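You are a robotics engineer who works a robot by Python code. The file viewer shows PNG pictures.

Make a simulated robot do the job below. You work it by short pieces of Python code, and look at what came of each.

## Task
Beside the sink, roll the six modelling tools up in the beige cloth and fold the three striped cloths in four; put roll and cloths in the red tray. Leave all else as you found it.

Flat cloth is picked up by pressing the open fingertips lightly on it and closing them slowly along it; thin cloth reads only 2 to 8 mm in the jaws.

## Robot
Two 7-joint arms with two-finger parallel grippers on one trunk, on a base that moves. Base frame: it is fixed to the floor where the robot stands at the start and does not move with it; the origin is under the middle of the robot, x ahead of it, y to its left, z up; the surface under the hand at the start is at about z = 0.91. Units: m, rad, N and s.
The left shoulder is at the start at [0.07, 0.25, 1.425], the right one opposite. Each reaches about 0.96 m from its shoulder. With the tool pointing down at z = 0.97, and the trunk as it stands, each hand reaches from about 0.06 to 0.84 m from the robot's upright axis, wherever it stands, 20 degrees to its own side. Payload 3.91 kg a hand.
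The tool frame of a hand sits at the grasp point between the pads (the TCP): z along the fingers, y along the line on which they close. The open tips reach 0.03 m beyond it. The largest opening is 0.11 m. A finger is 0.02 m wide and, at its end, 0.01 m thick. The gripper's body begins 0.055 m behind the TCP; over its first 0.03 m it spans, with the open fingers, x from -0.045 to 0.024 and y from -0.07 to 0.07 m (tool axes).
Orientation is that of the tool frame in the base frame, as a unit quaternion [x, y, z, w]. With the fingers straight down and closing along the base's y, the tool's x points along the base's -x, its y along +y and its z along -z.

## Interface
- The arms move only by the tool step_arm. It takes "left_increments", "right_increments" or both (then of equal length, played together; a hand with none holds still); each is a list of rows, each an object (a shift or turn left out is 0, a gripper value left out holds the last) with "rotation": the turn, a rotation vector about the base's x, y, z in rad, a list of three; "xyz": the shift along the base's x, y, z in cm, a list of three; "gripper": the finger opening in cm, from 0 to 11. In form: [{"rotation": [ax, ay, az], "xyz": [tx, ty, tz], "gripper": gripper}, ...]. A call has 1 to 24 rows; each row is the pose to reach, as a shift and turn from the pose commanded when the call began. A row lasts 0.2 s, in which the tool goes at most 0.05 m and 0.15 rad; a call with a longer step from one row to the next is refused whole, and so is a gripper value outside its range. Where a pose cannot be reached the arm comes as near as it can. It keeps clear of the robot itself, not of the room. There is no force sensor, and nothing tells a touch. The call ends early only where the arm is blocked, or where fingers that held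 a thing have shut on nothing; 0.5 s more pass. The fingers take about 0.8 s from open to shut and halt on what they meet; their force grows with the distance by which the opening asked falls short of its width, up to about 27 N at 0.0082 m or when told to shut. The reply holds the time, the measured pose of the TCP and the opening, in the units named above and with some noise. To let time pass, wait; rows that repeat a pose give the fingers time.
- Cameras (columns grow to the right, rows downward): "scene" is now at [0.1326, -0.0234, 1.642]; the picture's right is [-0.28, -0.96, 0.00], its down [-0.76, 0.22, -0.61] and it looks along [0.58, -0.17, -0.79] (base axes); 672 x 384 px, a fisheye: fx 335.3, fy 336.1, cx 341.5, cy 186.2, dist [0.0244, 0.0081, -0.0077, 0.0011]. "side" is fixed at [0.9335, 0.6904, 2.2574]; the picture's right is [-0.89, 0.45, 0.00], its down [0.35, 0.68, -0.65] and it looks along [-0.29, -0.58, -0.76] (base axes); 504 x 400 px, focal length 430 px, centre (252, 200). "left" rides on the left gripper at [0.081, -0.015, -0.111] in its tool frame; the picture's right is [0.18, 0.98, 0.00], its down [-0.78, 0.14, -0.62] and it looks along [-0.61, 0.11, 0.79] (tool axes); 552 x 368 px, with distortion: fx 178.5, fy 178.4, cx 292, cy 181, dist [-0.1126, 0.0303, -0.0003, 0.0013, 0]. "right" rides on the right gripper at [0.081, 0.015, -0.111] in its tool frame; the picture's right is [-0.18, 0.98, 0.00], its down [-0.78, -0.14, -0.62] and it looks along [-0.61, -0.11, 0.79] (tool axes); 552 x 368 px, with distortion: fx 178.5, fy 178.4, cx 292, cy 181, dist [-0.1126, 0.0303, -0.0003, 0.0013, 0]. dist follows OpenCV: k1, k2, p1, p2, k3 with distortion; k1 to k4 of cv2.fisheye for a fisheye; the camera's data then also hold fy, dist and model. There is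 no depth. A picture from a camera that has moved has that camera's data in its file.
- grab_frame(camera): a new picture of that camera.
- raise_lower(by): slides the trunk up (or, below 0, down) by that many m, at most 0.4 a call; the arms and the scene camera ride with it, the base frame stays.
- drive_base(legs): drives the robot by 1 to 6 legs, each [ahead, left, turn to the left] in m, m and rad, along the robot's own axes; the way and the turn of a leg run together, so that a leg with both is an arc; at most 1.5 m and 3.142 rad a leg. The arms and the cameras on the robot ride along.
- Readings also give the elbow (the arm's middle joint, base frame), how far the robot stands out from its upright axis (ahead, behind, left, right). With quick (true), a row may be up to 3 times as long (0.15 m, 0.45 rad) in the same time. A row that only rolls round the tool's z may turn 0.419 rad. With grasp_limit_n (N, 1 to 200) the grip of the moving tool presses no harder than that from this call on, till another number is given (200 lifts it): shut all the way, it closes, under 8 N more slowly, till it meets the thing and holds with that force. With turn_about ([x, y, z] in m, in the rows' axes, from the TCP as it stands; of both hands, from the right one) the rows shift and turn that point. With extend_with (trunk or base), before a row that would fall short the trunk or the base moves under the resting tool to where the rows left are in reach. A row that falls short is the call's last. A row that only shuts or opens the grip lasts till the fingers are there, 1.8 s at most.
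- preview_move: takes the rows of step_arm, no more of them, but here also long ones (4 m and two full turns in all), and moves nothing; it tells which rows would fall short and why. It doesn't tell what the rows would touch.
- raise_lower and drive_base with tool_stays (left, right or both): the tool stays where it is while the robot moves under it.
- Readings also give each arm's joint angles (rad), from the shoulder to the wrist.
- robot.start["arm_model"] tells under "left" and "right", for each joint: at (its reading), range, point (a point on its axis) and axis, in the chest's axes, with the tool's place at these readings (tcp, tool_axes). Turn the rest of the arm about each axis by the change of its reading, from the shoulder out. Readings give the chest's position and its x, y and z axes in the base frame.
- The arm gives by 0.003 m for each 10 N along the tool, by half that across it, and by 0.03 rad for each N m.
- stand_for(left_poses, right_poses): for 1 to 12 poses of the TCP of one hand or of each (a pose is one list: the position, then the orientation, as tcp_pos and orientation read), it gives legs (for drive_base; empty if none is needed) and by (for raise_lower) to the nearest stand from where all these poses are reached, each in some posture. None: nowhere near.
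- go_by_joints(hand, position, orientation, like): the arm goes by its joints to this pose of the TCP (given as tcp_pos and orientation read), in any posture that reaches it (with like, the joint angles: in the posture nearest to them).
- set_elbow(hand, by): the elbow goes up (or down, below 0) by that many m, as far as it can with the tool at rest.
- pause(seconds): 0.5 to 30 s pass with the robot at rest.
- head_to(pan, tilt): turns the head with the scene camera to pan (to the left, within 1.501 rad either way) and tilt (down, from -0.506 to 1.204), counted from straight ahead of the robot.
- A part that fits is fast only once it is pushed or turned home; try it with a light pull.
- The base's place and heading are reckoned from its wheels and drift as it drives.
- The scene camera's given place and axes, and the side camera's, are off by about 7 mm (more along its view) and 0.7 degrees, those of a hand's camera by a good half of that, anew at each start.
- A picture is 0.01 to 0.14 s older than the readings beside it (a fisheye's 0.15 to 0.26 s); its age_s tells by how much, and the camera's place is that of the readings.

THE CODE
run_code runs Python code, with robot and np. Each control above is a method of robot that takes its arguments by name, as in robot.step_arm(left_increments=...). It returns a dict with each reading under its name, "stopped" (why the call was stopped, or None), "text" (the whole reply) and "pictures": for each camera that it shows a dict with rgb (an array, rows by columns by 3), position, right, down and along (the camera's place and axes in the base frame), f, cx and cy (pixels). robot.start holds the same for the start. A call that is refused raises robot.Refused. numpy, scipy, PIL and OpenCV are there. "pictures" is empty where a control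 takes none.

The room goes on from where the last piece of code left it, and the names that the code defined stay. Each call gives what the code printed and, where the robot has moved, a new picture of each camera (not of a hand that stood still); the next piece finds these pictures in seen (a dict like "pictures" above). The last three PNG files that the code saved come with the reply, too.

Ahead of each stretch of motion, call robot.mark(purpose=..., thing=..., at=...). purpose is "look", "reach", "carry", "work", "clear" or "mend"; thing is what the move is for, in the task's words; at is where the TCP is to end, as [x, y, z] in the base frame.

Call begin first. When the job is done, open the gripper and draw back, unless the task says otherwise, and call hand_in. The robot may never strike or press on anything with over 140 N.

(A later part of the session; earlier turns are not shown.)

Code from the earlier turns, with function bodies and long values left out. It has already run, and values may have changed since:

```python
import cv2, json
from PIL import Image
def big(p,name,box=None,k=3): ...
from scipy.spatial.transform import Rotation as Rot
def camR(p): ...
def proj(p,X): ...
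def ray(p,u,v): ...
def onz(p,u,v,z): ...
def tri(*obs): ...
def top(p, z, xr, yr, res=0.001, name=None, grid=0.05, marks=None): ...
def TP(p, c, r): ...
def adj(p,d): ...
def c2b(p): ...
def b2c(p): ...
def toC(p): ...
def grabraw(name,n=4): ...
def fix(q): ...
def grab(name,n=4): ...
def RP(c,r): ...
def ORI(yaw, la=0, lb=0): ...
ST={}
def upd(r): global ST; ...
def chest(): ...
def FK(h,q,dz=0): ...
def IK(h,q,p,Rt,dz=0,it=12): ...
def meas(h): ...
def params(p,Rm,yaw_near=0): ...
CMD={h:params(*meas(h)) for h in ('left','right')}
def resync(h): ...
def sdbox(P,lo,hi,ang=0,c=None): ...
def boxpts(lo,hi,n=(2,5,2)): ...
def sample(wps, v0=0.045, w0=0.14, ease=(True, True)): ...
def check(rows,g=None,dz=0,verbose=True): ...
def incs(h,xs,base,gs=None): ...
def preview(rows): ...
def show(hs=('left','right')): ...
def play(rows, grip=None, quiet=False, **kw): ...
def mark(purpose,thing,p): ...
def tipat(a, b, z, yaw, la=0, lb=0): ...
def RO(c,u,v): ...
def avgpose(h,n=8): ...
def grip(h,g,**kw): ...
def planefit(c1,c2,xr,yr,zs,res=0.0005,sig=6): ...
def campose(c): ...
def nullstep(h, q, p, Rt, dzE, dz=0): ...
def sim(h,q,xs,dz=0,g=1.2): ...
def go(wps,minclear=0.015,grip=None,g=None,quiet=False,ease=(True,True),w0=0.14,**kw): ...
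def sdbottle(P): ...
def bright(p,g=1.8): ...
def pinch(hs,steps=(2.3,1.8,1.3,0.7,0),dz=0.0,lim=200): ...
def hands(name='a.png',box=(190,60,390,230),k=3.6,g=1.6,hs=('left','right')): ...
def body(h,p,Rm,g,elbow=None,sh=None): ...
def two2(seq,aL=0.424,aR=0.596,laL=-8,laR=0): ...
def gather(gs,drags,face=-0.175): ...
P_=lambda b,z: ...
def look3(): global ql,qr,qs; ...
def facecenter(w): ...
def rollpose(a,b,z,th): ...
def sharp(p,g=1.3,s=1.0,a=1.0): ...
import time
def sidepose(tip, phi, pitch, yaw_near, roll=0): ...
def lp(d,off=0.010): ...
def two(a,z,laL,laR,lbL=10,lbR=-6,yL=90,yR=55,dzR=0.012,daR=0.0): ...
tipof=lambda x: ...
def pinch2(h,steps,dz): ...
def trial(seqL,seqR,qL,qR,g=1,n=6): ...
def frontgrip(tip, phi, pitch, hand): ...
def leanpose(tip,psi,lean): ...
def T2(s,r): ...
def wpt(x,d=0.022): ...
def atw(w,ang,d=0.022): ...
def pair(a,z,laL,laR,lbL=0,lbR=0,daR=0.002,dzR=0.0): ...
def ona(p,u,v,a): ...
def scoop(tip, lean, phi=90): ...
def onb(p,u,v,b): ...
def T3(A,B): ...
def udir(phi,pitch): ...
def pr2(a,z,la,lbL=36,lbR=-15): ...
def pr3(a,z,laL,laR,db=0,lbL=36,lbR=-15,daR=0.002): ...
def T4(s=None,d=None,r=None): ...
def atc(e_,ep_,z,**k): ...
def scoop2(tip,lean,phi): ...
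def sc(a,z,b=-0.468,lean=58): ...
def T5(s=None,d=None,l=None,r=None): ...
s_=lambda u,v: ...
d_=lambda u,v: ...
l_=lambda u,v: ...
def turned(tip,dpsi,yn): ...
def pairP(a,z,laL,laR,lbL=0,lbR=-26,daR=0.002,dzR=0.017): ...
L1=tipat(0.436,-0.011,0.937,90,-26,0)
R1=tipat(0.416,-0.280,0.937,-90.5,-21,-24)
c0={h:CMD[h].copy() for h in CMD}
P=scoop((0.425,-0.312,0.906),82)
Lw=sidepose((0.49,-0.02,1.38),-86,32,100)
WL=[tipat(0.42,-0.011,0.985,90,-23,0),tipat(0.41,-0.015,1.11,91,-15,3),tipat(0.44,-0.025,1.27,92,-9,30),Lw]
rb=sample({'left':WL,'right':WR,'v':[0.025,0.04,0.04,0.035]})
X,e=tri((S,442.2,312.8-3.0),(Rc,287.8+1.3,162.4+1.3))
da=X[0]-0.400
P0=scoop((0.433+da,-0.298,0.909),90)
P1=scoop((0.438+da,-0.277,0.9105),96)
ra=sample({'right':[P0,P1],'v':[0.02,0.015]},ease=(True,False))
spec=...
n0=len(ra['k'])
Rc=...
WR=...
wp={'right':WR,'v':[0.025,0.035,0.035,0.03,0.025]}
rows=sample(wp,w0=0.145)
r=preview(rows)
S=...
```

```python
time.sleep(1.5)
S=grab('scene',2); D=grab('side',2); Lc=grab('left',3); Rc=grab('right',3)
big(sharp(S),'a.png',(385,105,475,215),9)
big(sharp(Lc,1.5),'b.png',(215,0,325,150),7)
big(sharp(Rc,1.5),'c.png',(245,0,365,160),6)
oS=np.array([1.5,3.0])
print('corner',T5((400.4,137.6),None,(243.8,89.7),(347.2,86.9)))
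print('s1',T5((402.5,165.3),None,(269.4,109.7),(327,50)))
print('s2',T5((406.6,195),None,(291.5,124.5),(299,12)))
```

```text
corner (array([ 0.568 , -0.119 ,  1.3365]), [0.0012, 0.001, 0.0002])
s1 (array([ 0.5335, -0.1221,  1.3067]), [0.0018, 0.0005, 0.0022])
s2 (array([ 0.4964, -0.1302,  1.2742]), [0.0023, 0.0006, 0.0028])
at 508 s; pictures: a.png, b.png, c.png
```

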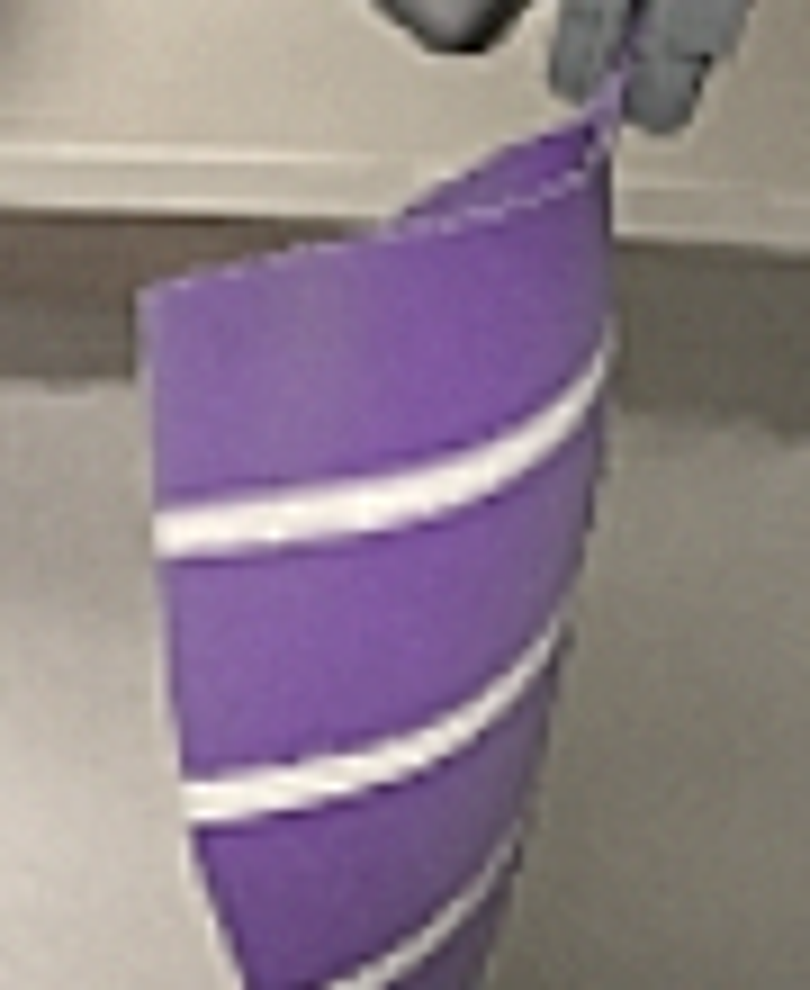

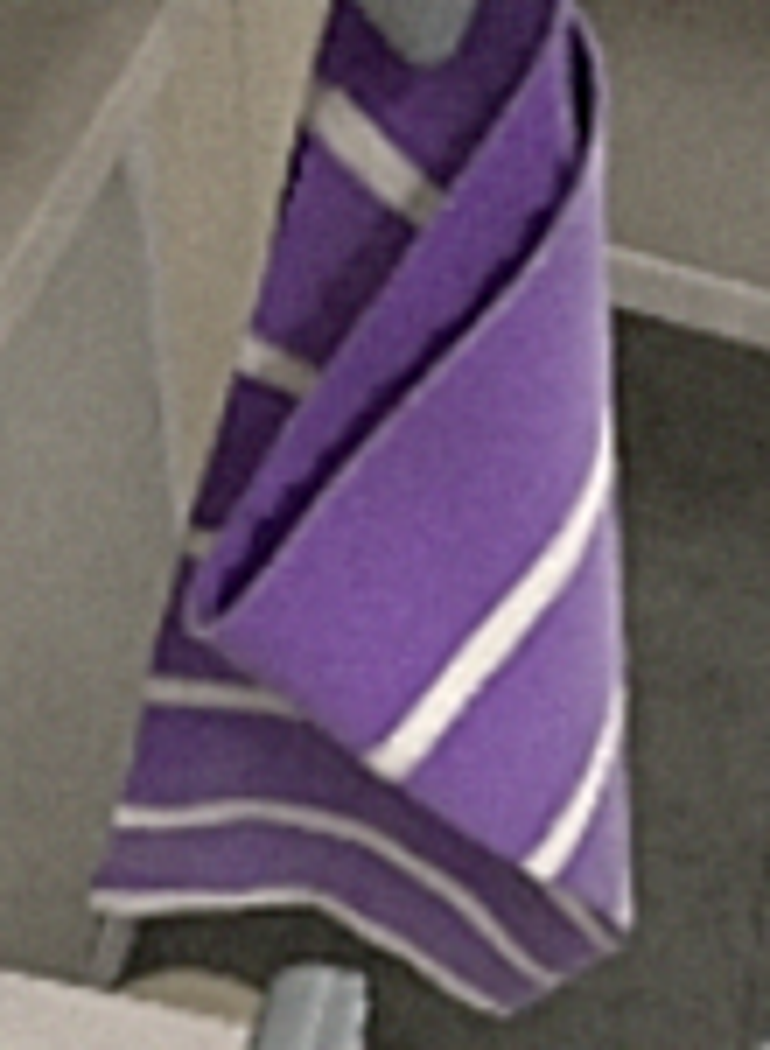

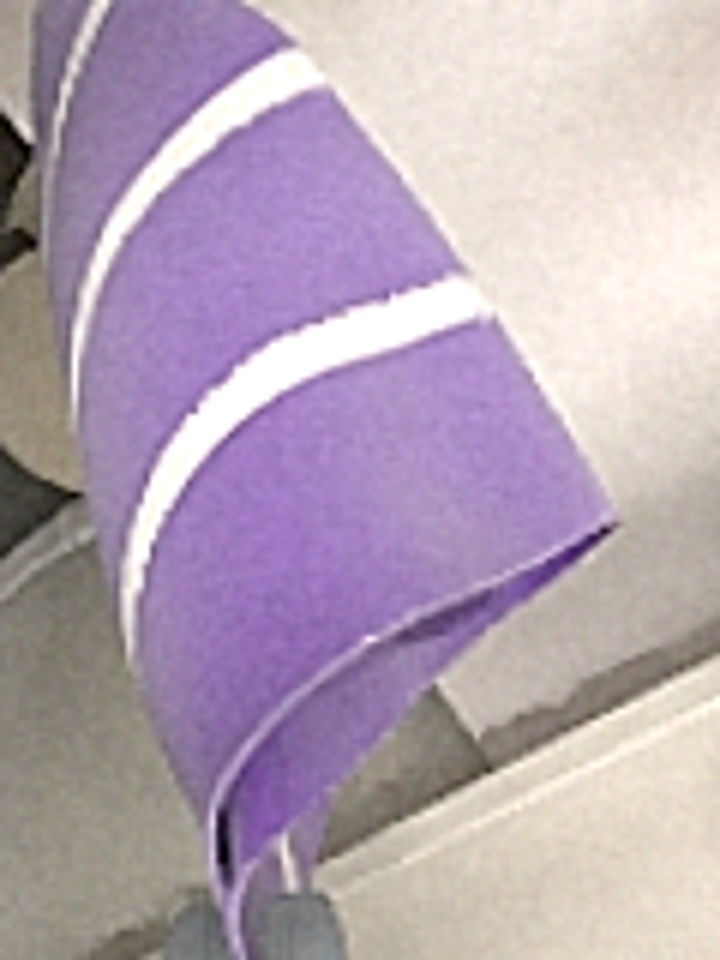

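```python
Cn=np.array([0.568,-0.119,1.3365]); t2=np.array([-0.0345,-0.0031,-0.0298]); t2/=np.linalg.norm(t2)
nL=np.cross(ray(Lc,243.8,89.7),ray(Lc,268,53)); nR=np.cross(ray(Rc,347.2,86.9),ray(Rc,312,108)); nS=np.cross(ray(S,400.4,137.6),ray(S,425,132))
for n1,n2 in ((nL,nR),(nL,nS)):
    t1=np.cross(n1,n2); t1/=np.linalg.norm(t1); t1*=np.sign(t1[2]); print(t1.round(3),np.degrees(np.arccos(t1@t2)).round(1))
t1=np.cross(nL,nR); t1/=np.linalg.norm(t1); t1*=np.sign(t1[2]); t1-=t2*(t1@t2); t1/=np.linalg.norm(t1)
nrm=np.cross(t1,t2); print('normal',nrm.round(3))
t0=tipof(CMD['right']); R0r=ORI(*CMD['right'][3:])
for dpsi in (45,60,70):
  for ang in (35,45):
    Rz=Rot.from_euler('z',dpsi,degrees=True).as_matrix()
    zz=Rz@(np.cos(np.radians(ang))*t2+np.sin(np.radians(ang))*t1); xx=Rz@(np.cos(np.radians(ang))*t1-np.sin(np.radians(ang))*t2)
    print(dpsi,ang,'az',np.degrees(np.arctan2(zz[1],zz[0])).round(0),'pitch',-np.degrees(np.arcsin(zz[2])).round(0),'x',xx.round(2),'C',(Rz@(Cn-t0)).round(3))
```

```text
[-0.407 -0.701  0.585] 91.5
[-0.443 -0.572  0.691] 94.4
normal [ 0.497 -0.708 -0.502]
45 35 az -107.0 pitch 12.0 x [ 0.44 -0.32  0.84] C [-0.037  0.063 -0.073]
45 45 az -102.0 pitch 3.0 x [ 0.48 -0.15  0.86] C [-0.037  0.063 -0.073]
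60 35 az -92.0 pitch 12.0 x [ 0.51 -0.2   0.84] C [-0.052  0.051 -0.073]
60 45 az -87.0 pitch 3.0 x [ 0.5  -0.02  0.86] C [-0.052  0.051 -0.073]
70 35 az -82.0 pitch 12.0 x [ 0.53 -0.11  0.84] C [-0.061  0.041 -0.073]
70 45 az -77.0 pitch 3.0 x [0.5  0.06 0.86] C [-0.061  0.041 -0.073]
at 508 s; pictures: none, as the robot has not moved
```

```python
dpsi=58; tipR=np.array([0.56,-0.175,1.43]); Rz=Rot.from_euler('z',dpsi,degrees=True).as_matrix()
WR=[turned(t0+(tipR-t0)*f,dpsi*f,-26+dpsi*f) for f in (0.33,0.66,1)]
Cp=tipR+Rz@(Cn-t0); print(Cp.round(3),WR[-1].round(2))
for roll in (22,-22):
    P=sidepose(Cp,-91,14,100,roll); print(roll,ORI(*P[3:])[:,0].round(2),P.round(1))
roll=22 if ORI(*sidepose(Cp,-91,14,100,22)[3:])[0,0]>0 else -22
PL0=sidepose(Cp-0.045*udir(-91,14),-91,14,100,roll)
WL=[CMD['left']+(PL0-CMD['left'])*f for f in (0.2,0.6,1)]
wp={'left':WL,'right':WR,'v':[0.025]*3}
rows=sample(wp,w0=0.11); check(rows,g=4.6); r=robot.preview_move(**{h+'_increments':incs(h,rows[h],CMD[h]) for h in ('left','right')}); print(r['text'][:200])
if 'every row' in r['text']:
    mark('reach','purple striped cloth',sidepose(Cp+0.026*udir(-91,14),-91,14,100,roll))
    go(wp,w0=0.11)
    time.sleep(2.2)
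    S=grab('scene',2); D=grab('side',2); Lc=grab('left',3)
    big(sharp(S),'a.png',(330,60,510,270),5)
    big(sharp(D),'b.png',(200,60,320,210),6)
    hands('c.png',box=(170,0,410,220),k=3.2,g=1.7)
```

```text
[ 0.509 -0.122  1.356] [  0.55  -0.18   1.46  32.   -16.91 -11.01]
22 [-0.38 -0.22  0.9 ] [ 0.5 -0.1  1.4 67.   1.3 76. ]
-22 [ 0.37 -0.23  0.9 ] [ 5.00e-01 -1.00e-01  1.40e+00  1.11e+02  1.30e+00  7.60e+01]
left rows 11 ik err 0.0002 lim 0.30 q [ 1.31  0.76 -1.49  2.07 -0.92  0.39 -0.51] elbow [0.392 0.485 1.423]
right rows 11 ik err 0.0000 lim 0.35 q [ 1.85  0.84 -1.51  2.09 -1.5   1.44 -2.42] elbow [ 0.375 -0.562  1.579]
{}
every row is in reach
left rows 11 ik err 0.0002 lim 0.30 q [ 1.31  0.76 -1.49  2.07 -0.92  0.39 -0.51] elbow [0.392 0.485 1.423]
right rows 11 ik err 0.0000 lim 0.35 q [ 1.85  0.84 -1.51  2.09 -1.5   1.44 -2.42] elbow [ 0.375 -0.562  1.579]
{}
left at [ 0.5101 -0.0484  1.3747] [111.2   1.   76.2] err mm [-0.5  0.9  0.1] w 0.0456 elbow [0.389 0.487 1.424] q [ 1.31  0.78 -1.48  2.09 -0.94  0.38 -0.5 ]
right at [ 0.5491 -0.1826  1.4588] [ 31.8 -16.7 -11.1] err mm [-2.2 -1.9  0.6] w 0.0026 elbow [ 0.373 -0.564  1.58 ] q [ 1.86  0.84 -1.5   2.11 -1.49  1.45 -2.4 ]
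t 510.3 chest z 1.4995
at 512 s; pictures: scene, right, left, side, a.png, b.png, c.png
```

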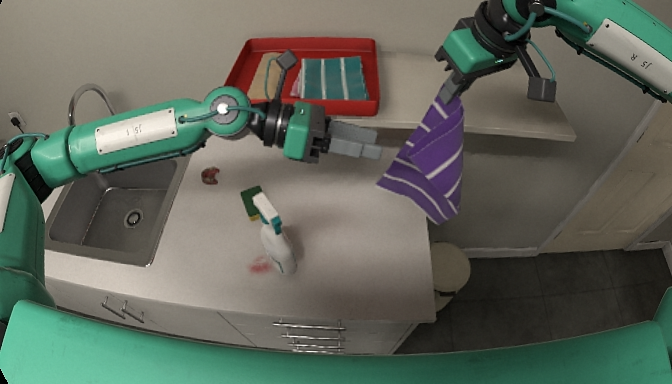

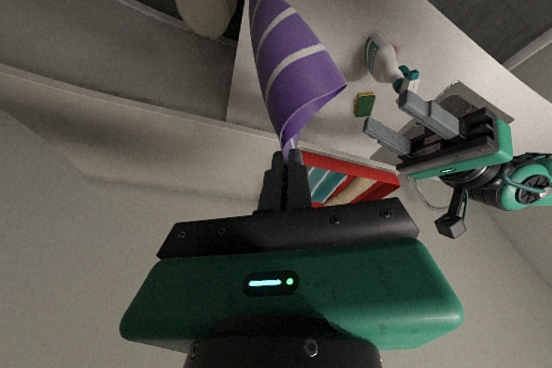

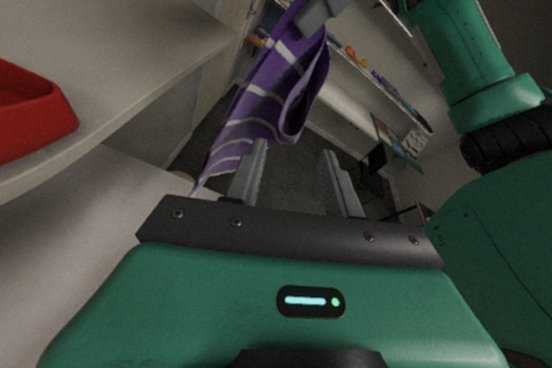

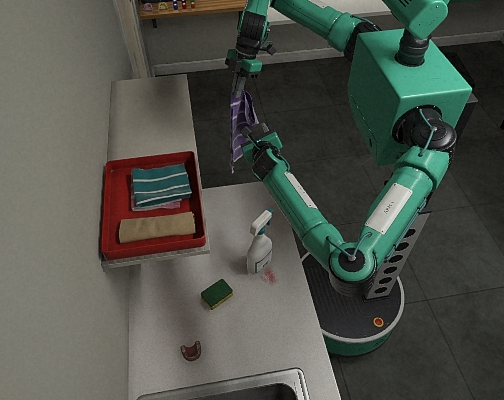

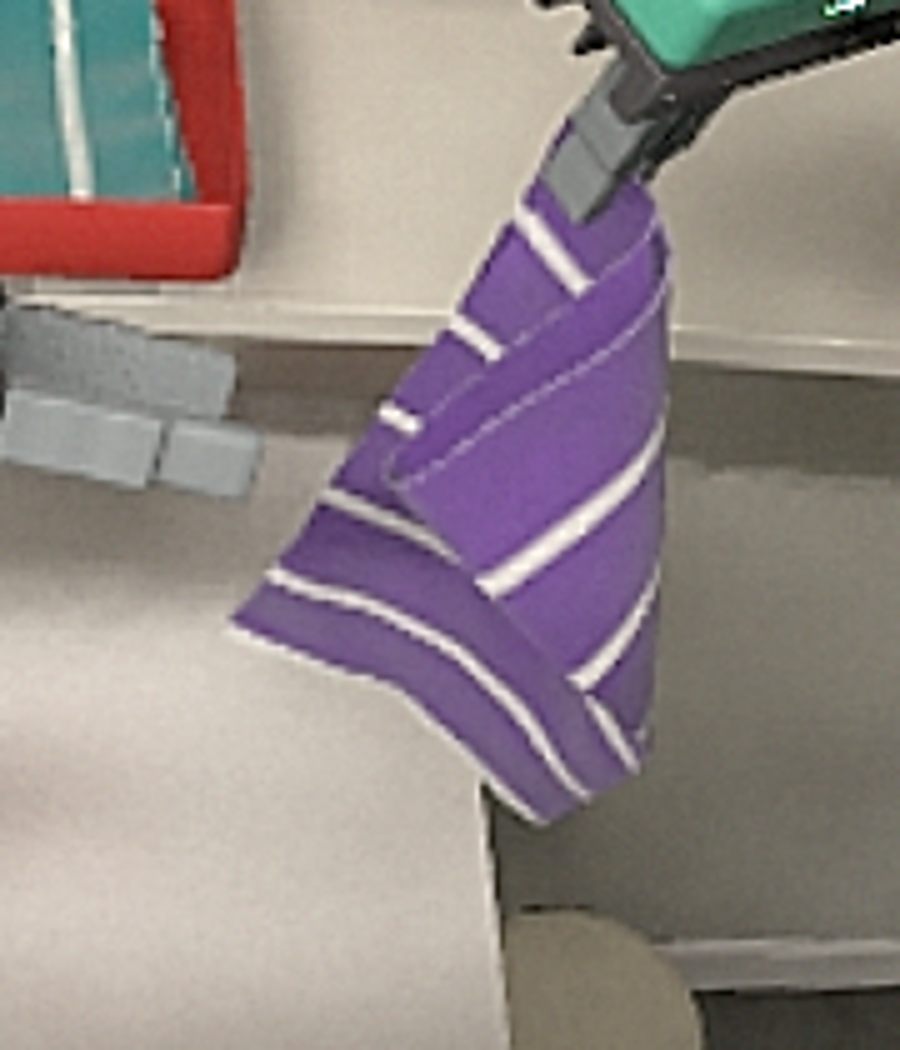

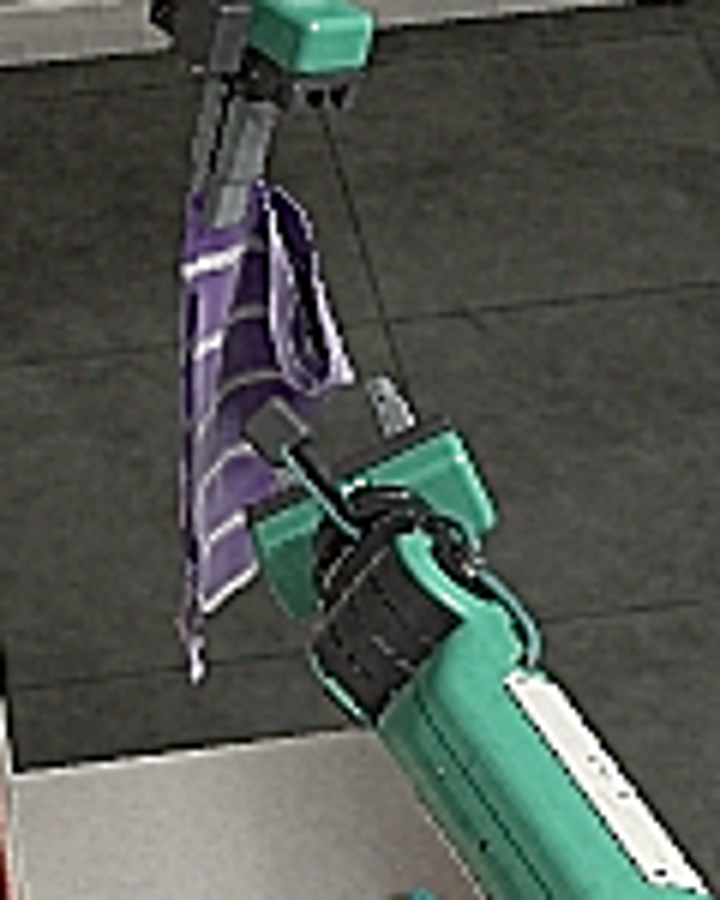

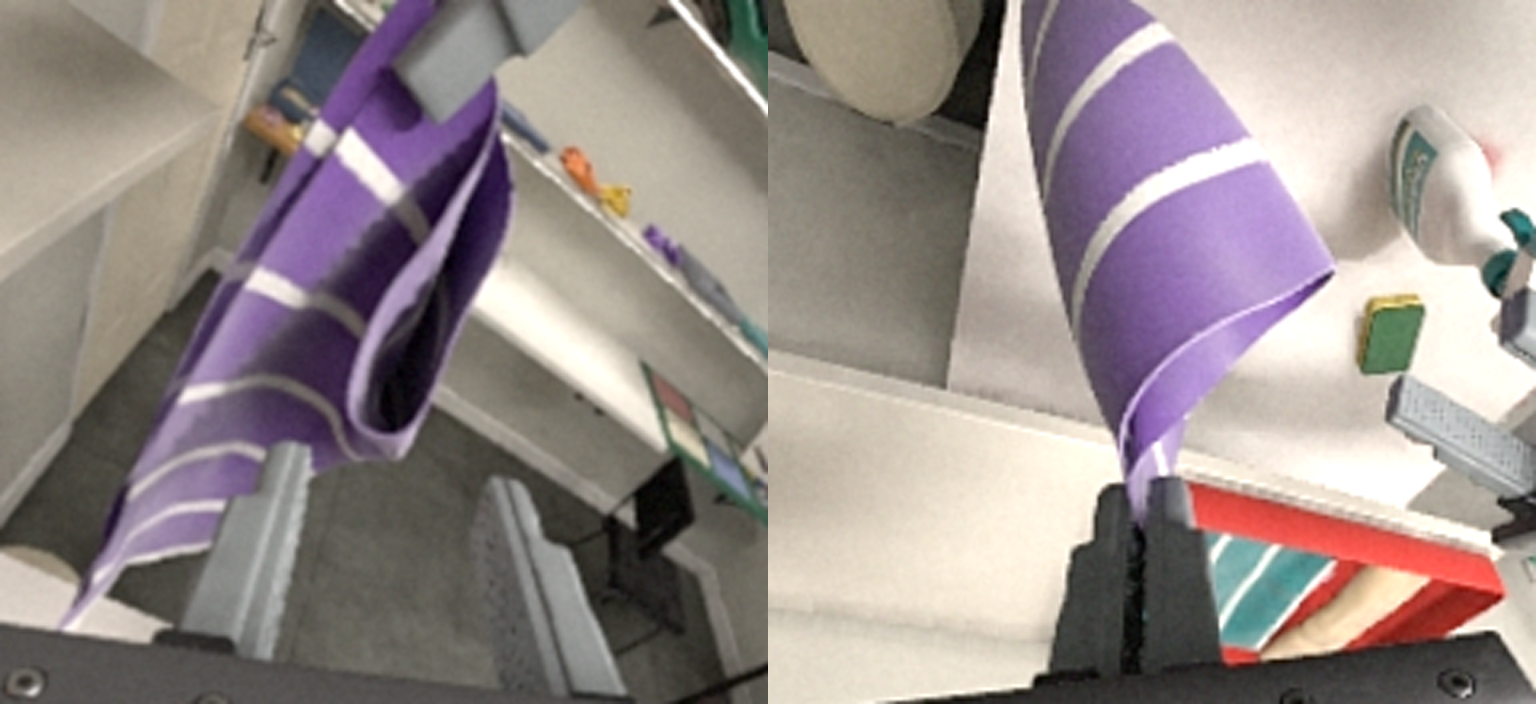

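```python
time.sleep(1.5)
S=grab('scene',2); Lc=grab('left',3); Rc=grab('right',2)
big(sharp(S),'a.png',(355,115,455,195),10)
big(sharp(Lc,1.5),'b.png',(240,70,350,180),9)
xm,Rm=meas('left'); tm=xm+0.03*Rm[:,2]
for s in (-1,1):
    X=tm+s*Rm[:,1]*0.023+0.009*Rm[:,0]; print(X.round(4),proj(S,X),proj(Lc,X))
X,e=tri((S,408.4,155.6-1.5),(Lc,289.7-1.2,136.6)); print(X,e,(Rm.T@(X-tm)).round(4))
```

```text
[ 0.5344 -0.0778  1.3673] [[376.9049025  133.31841203]] [[267.9291625  139.30813145]]
[ 0.4917 -0.0814  1.384 ] [[381.65632919 145.7500161 ]] [[320.22348352 148.21690299]]
[ 0.5099 -0.126   1.3478] [0.0018, 0.0018] [-0.0068 -0.0036  0.0517]
at 512 s; pictures: a.png, b.png
```

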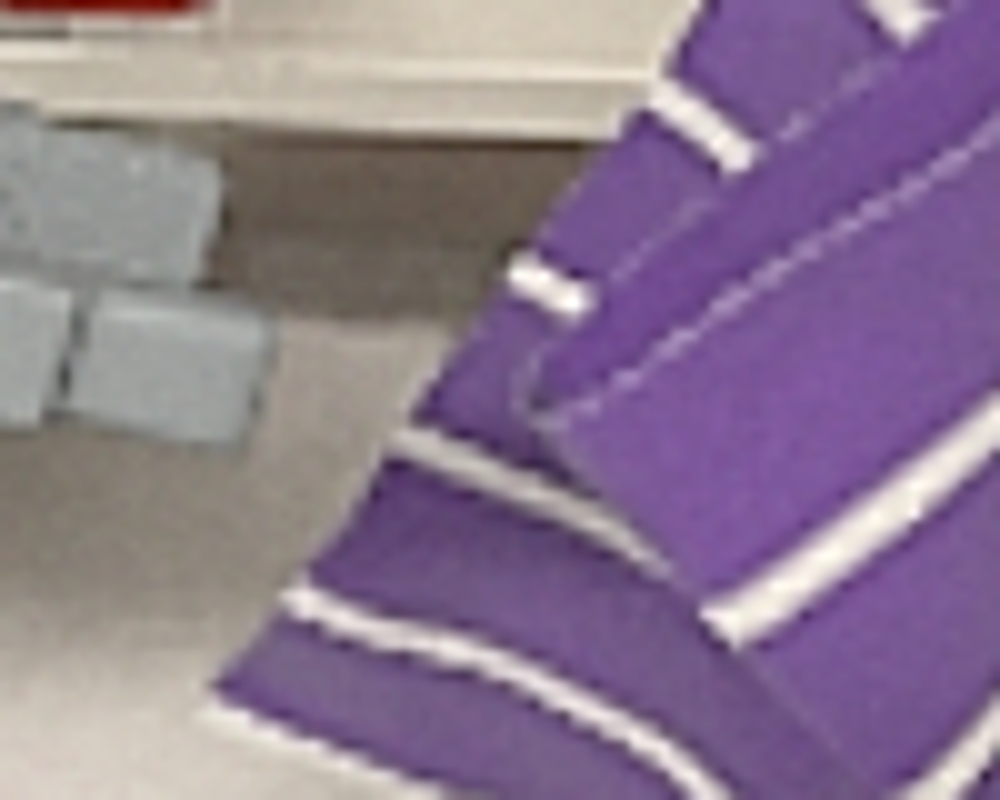

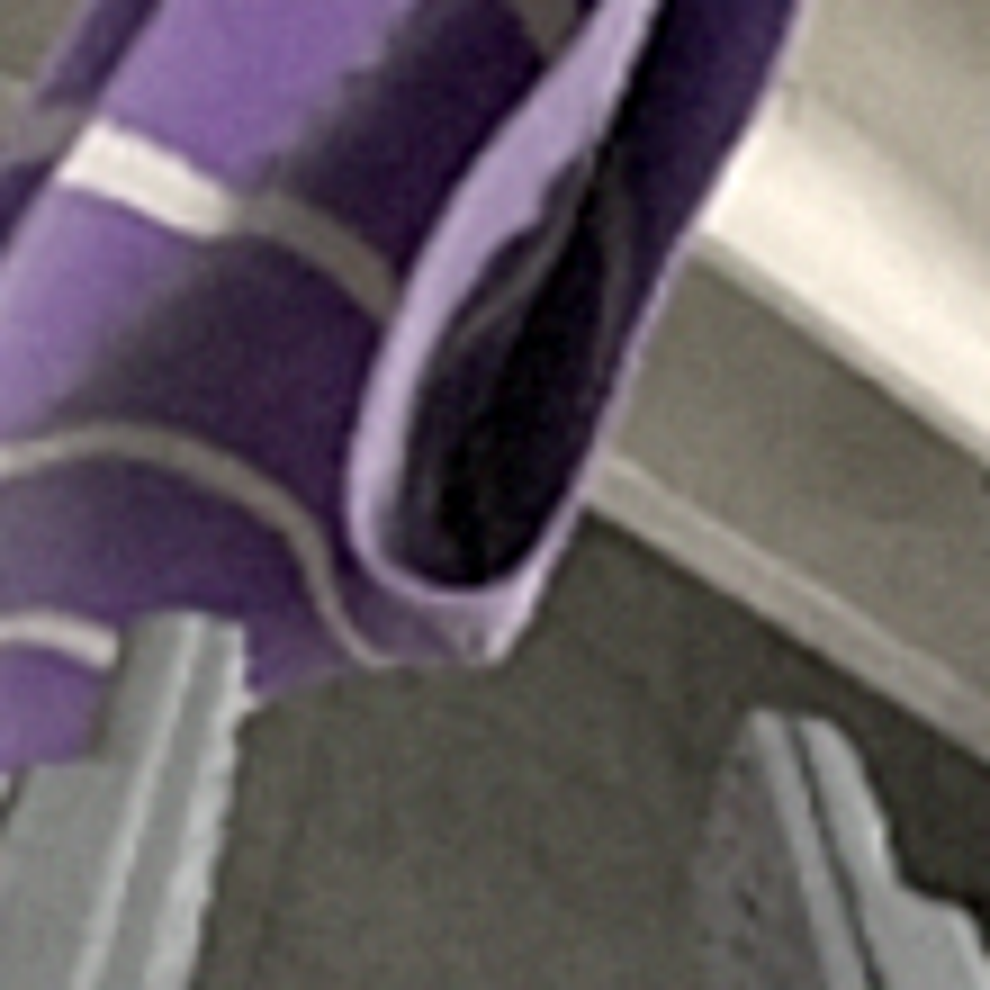

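```python
X,e=tri((S,407,155.5),(Lc,290.5-1.2,136.1)); d=Rm.T@(X-tm); print(X,e,d.round(4))
Rl=ORI(*CMD['left'][3:])
P1=CMD['left'].copy(); P1[:3]+=Rl@np.array([d[0]*0.8,0,0.03])
P=CMD['left'].copy(); P[:3]+=Rl@np.array([d[0],0.0,d[2]+0.026])
go({'left':[P1,P],'v':[0.02,0.02]},minclear=0.012)
Lc=grab('left',2); big(sharp(Lc,1.5),'b.png',(230,60,370,220),6)
S=grab('scene',2); big(sharp(S),'a.png',(360,85,480,205),8)
```

```text
[ 0.5087 -0.1248  1.348 ] [0.0, 0.0] [-0.0074 -0.0025  0.0505]
left rows 5 ik err 0.0002 lim 0.45 q [ 1.37  0.58 -1.63  2.   -1.04  0.23 -0.4 ] elbow [0.438 0.424 1.429]
{}
left at [ 0.5068 -0.1217  1.3503] [111.2   1.1  76.3] err mm [0.2 0.2 0.8] w 0.0456 elbow [0.437 0.426 1.434] q [ 1.38  0.58 -1.64  2.02 -1.05  0.21 -0.38]
t 514.2 chest z 1.4995
at 514 s; pictures: scene, left, side, b.png, a.png
```

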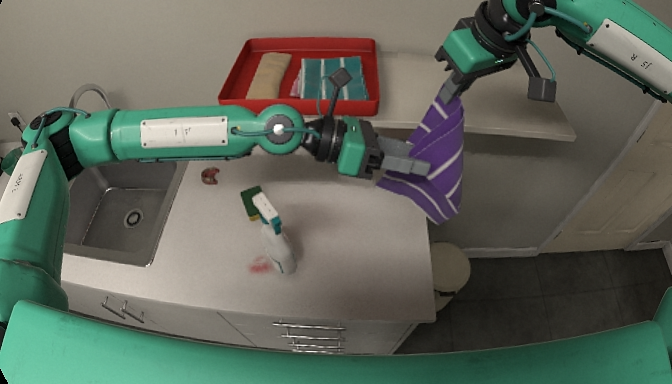

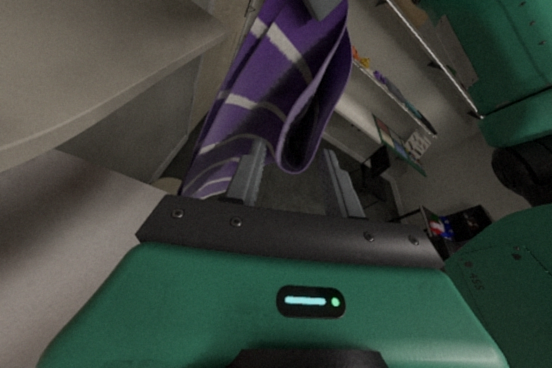

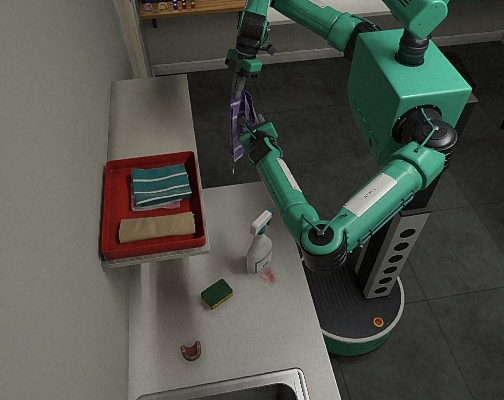

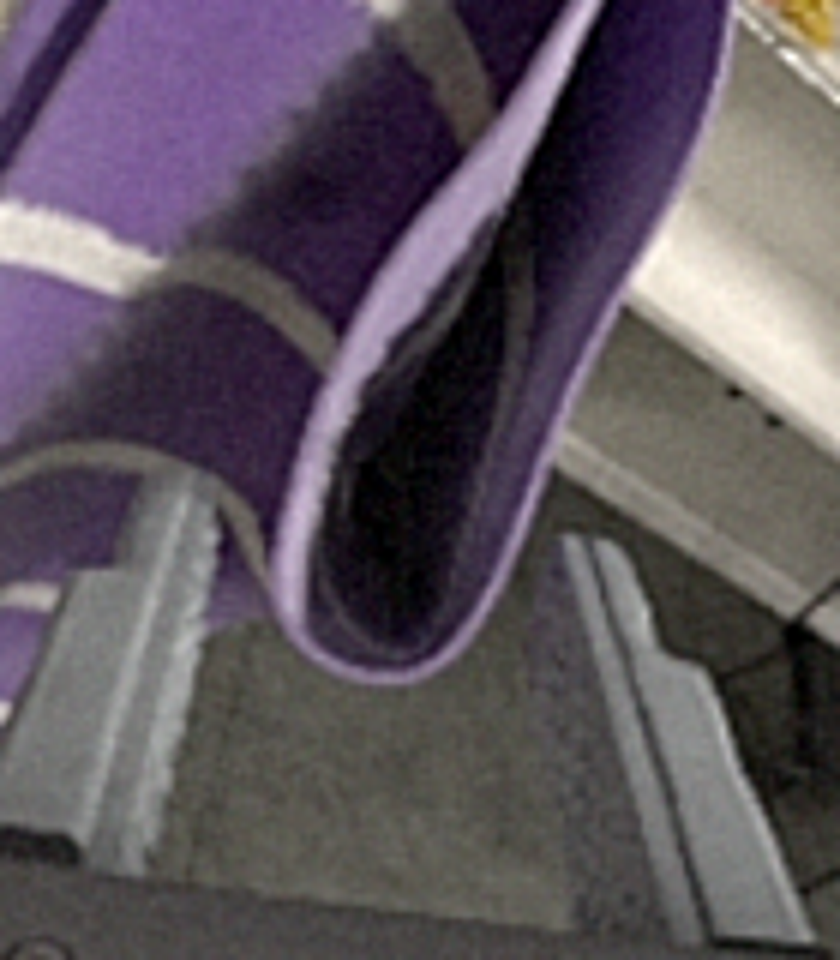

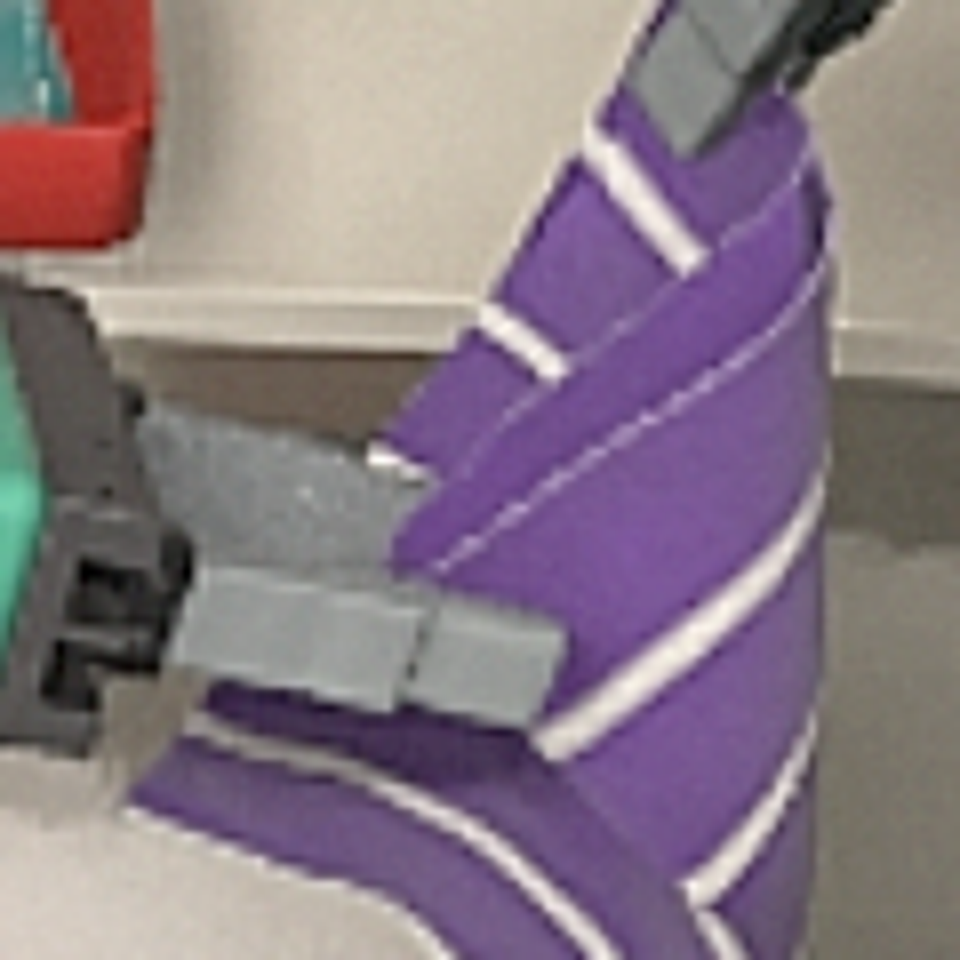

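```python
grip('left',0)
bL,bR=0.080,-0.034
def pr2(a,z,la,lbL=36,lbR=-12): return tipat(a,bL,z,90,la,lbL),tipat(a+0.002,bR,z,-90,la,lbR)
E=pr2(0.62,1.485,0)
tl,tr=tipof(CMD['left']),tipof(CMD['right']); d0=np.linalg.norm(tl-tr); print(tl,tr,d0)
WL,WR=[],[]
for f,fr in ((0.25,0.33),(0.5,0.62),(0.75,0.85)):
    c=(tl+tr)/2*(1-f)+(tipof(E[0])+tipof(E[1]))/2*f
    d=(tl-tr)*(1-f)+(tipof(E[0])-tipof(E[1]))*f; d*= (d0+(0.114-d0)*f-0.003)/np.linalg.norm(d)
    aL=CMD['left'][3:]*(1-f)+E[0][3:]*f; aR=CMD['right'][3:]*(1-fr)+E[1][3:]*fr
    aR=aR+np.array([0,0,4*(1-f)])
    WL.append(tipat(*(c+d/2),*aL)); WR.append(tipat(*(c-d/2),*aR))
wp={'left':WL+[E[0]],'right':WR+[E[1]],'v':[0.025]*4}
rows=sample(wp,w0=0.13); res=check(rows); r=preview(rows)
print(np.round([np.linalg.norm(tipof(l)-tipof(r_)) for l,r_ in zip(rows['left'],rows['right'])],3))
if 'every row' in r['text'] and ST['left_width']>0.002 and res['arms'][0]>0.015:
    mark('carry','purple striped cloth',E[1])
    go(wp,w0=0.13)
    S=grab('scene',2); D=grab('side',2)
    big(sharp(S),'a.png',(250,0,450,210),5)
    big(sharp(D),'b.png',(100,90,300,270),5)
    hands('c.png',box=(170,0,410,220),k=3.2,g=1.5)
```

```text
grip [0.0026] None
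[ 0.50606751 -0.15101691  1.34225311] [ 0.56  -0.175  1.43 ] 0.10575168298057118
left rows 18 ik err 0.0000 lim 0.50 q [ 1.87  0.77 -1.56  1.68 -0.95  1.26 -0.67] elbow [0.386 0.487 1.588]
right rows 18 ik err 0.0002 lim 0.44 q [ 1.96  0.38 -1.6   1.5  -1.13  1.52 -0.42] elbow [ 0.456 -0.406  1.642]
{'arms': (0.022, 'cam', 'cam', 17)}
every row is in reach
[0.106 0.106 0.106 0.105 0.105 0.105 0.105 0.105 0.106 0.106 0.107 0.107
 0.107 0.108 0.109 0.111 0.113 0.114]
left rows 18 ik err 0.0000 lim 0.50 q [ 1.87  0.77 -1.56  1.68 -0.95  1.26 -0.67] elbow [0.386 0.487 1.588]
right rows 18 ik err 0.0002 lim 0.44 q [ 1.96  0.38 -1.6   1.5  -1.13  1.52 -0.42] elbow [ 0.456 -0.406  1.642]
{'arms': (0.022, 'cam', 'cam', 17)}
left at [0.6196 0.0989 1.5099] [90.2  0.4 36.1] err mm [-0.4  1.3  0.6] w 0.0026 elbow [0.382 0.489 1.592] q [ 1.89  0.78 -1.57  1.7  -0.94  1.25 -0.66]
right at [ 0.6197 -0.0418  1.5154] [-90.1  -0.1 -12. ] err mm [-2.3 -1.6  1.1] w 0.0026 elbow [ 0.451 -0.411  1.647] q [ 1.97  0.39 -1.6   1.53 -1.13  1.51 -0.4 ]
t 520.4 chest z 1.4989
at 522 s; pictures: scene, right, left, side, a.png, b.png, c.png
```

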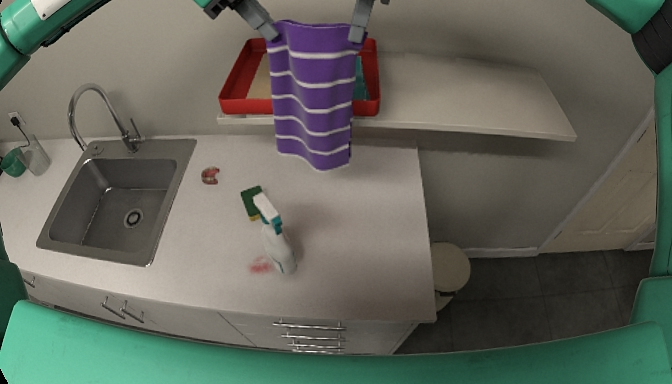

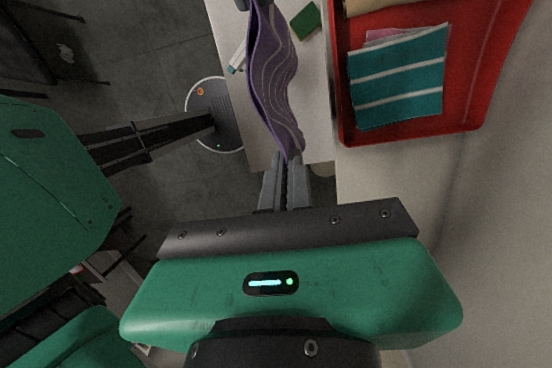

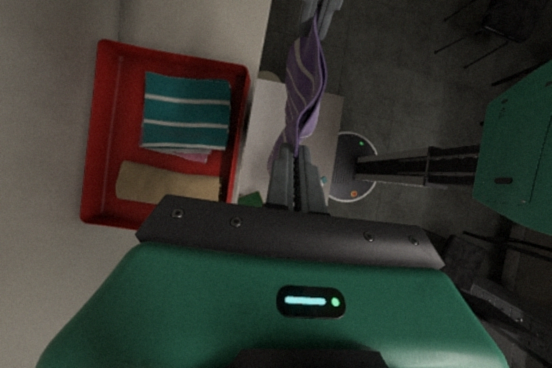

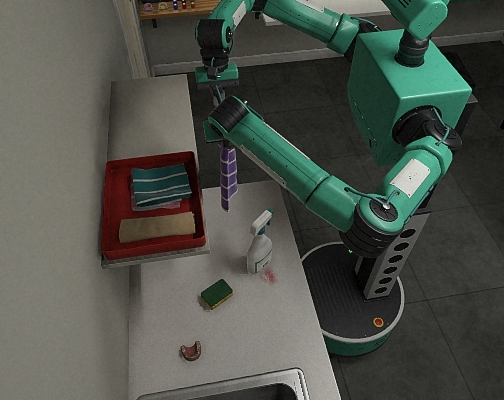

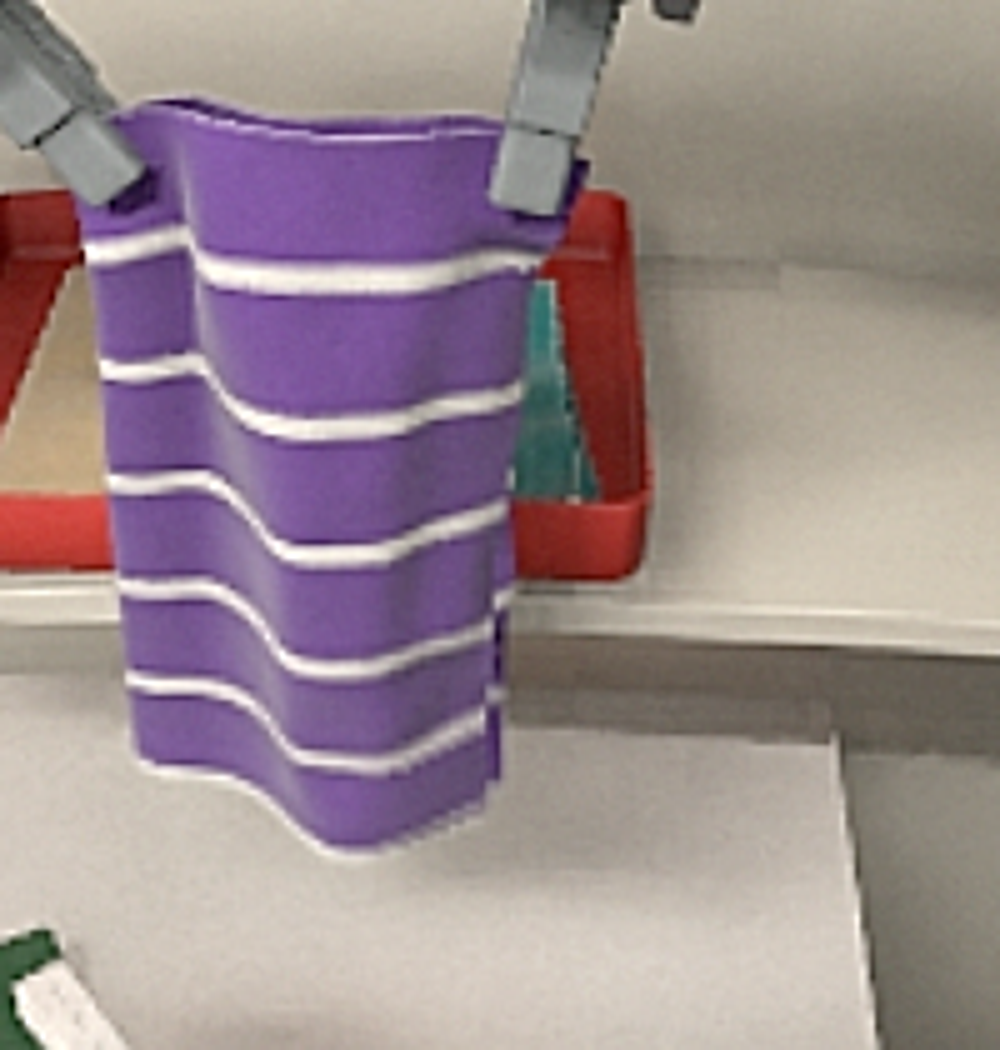

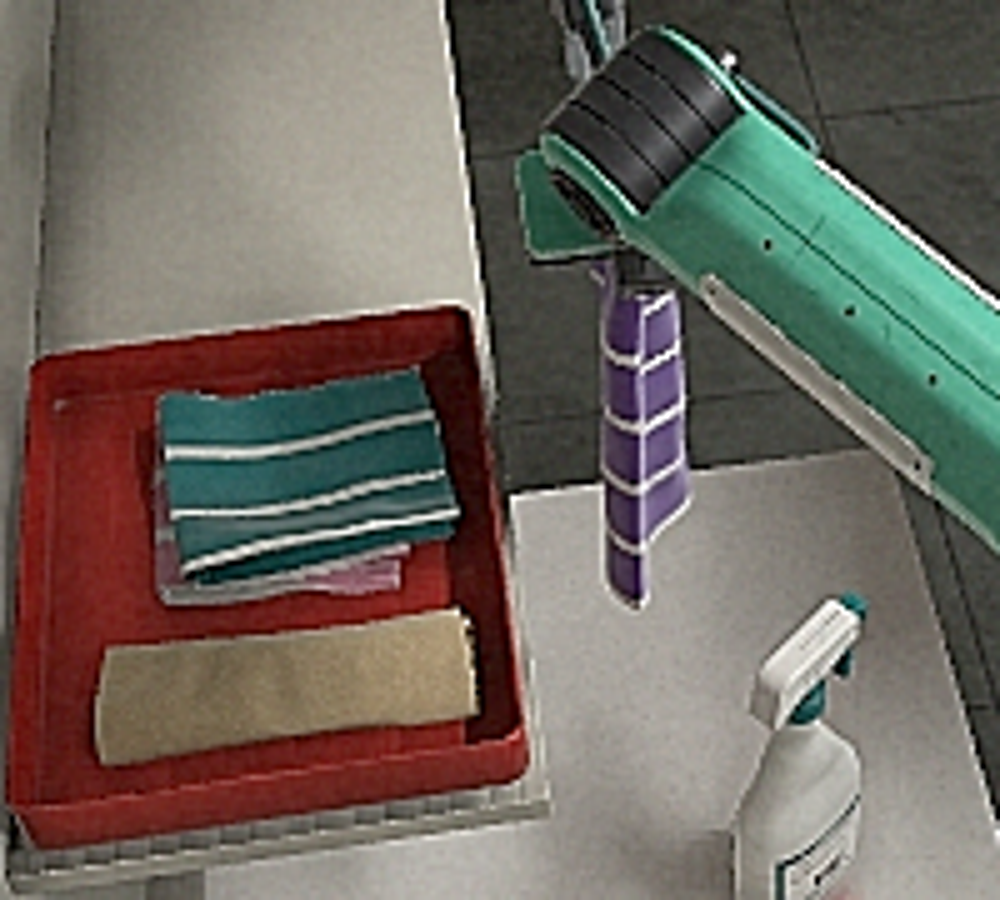

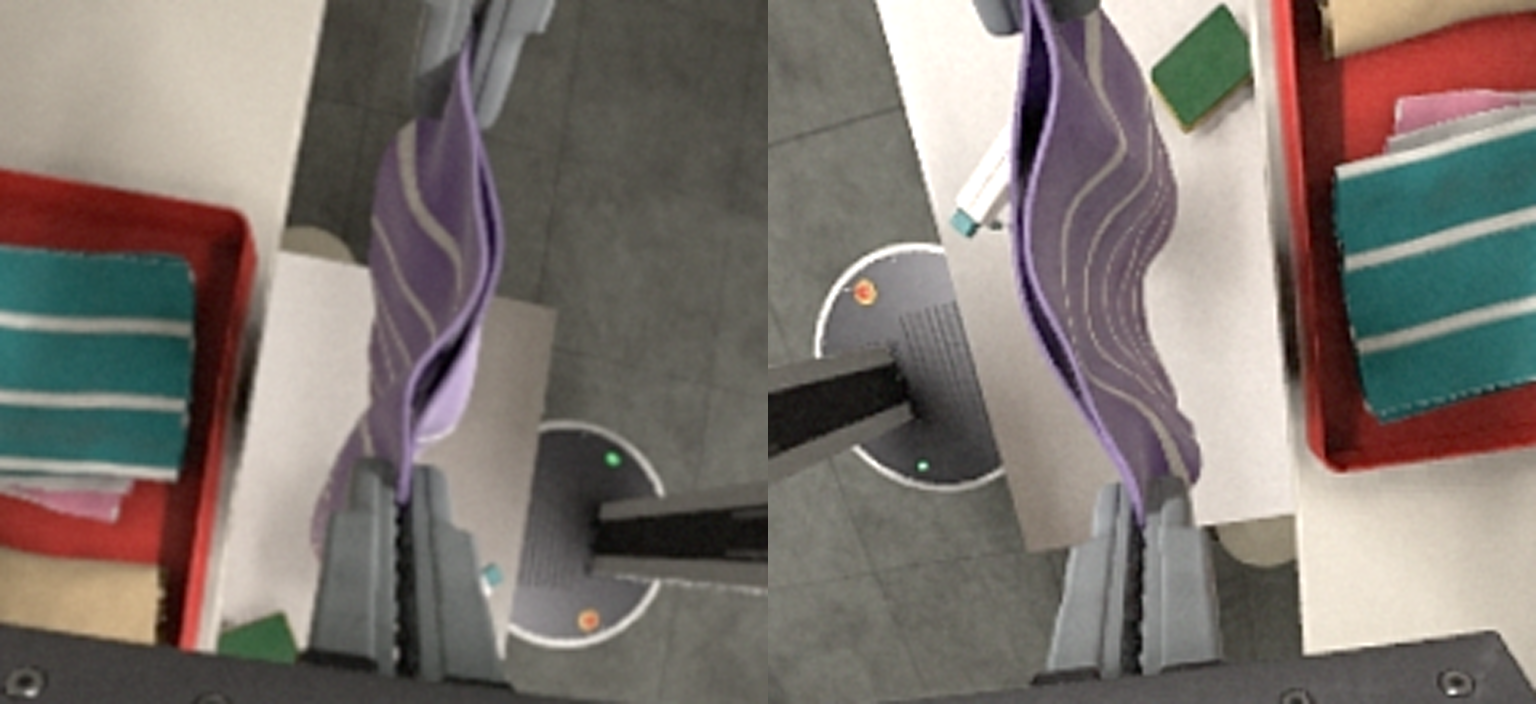

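```python
S=grab('scene'); Sd=grab('side')
Image.fromarray(cv2.resize(S['rgb'].astype(np.uint8),None,fx=2,fy=2,interpolation=cv2.INTER_CUBIC)).save('a.png')
Image.fromarray(cv2.resize(Sd['rgb'].astype(np.uint8),None,fx=2.5,fy=2.5,interpolation=cv2.INTER_CUBIC)).save('b.png')
Lc,Rc=hands('c.png',box=(0,0,552,368),k=1.4,g=1.3)
show()
```

```text
left at [0.6196 0.0989 1.5099] [90.2  0.4 36.1] err mm [-0.4  1.3  0.6] w 0.0026 elbow [0.382 0.489 1.592] q [ 1.89  0.78 -1.57  1.7  -0.94  1.25 -0.66]
right at [ 0.6197 -0.0418  1.5154] [-90.1  -0.1 -12. ] err mm [-2.3 -1.6  1.1] w 0.0026 elbow [ 0.451 -0.411  1.647] q [ 1.97  0.39 -1.6   1.53 -1.13  1.51 -0.4 ]
t 520.4 chest z 1.4989
at 522 s; pictures: a.png, b.png, c.png
```

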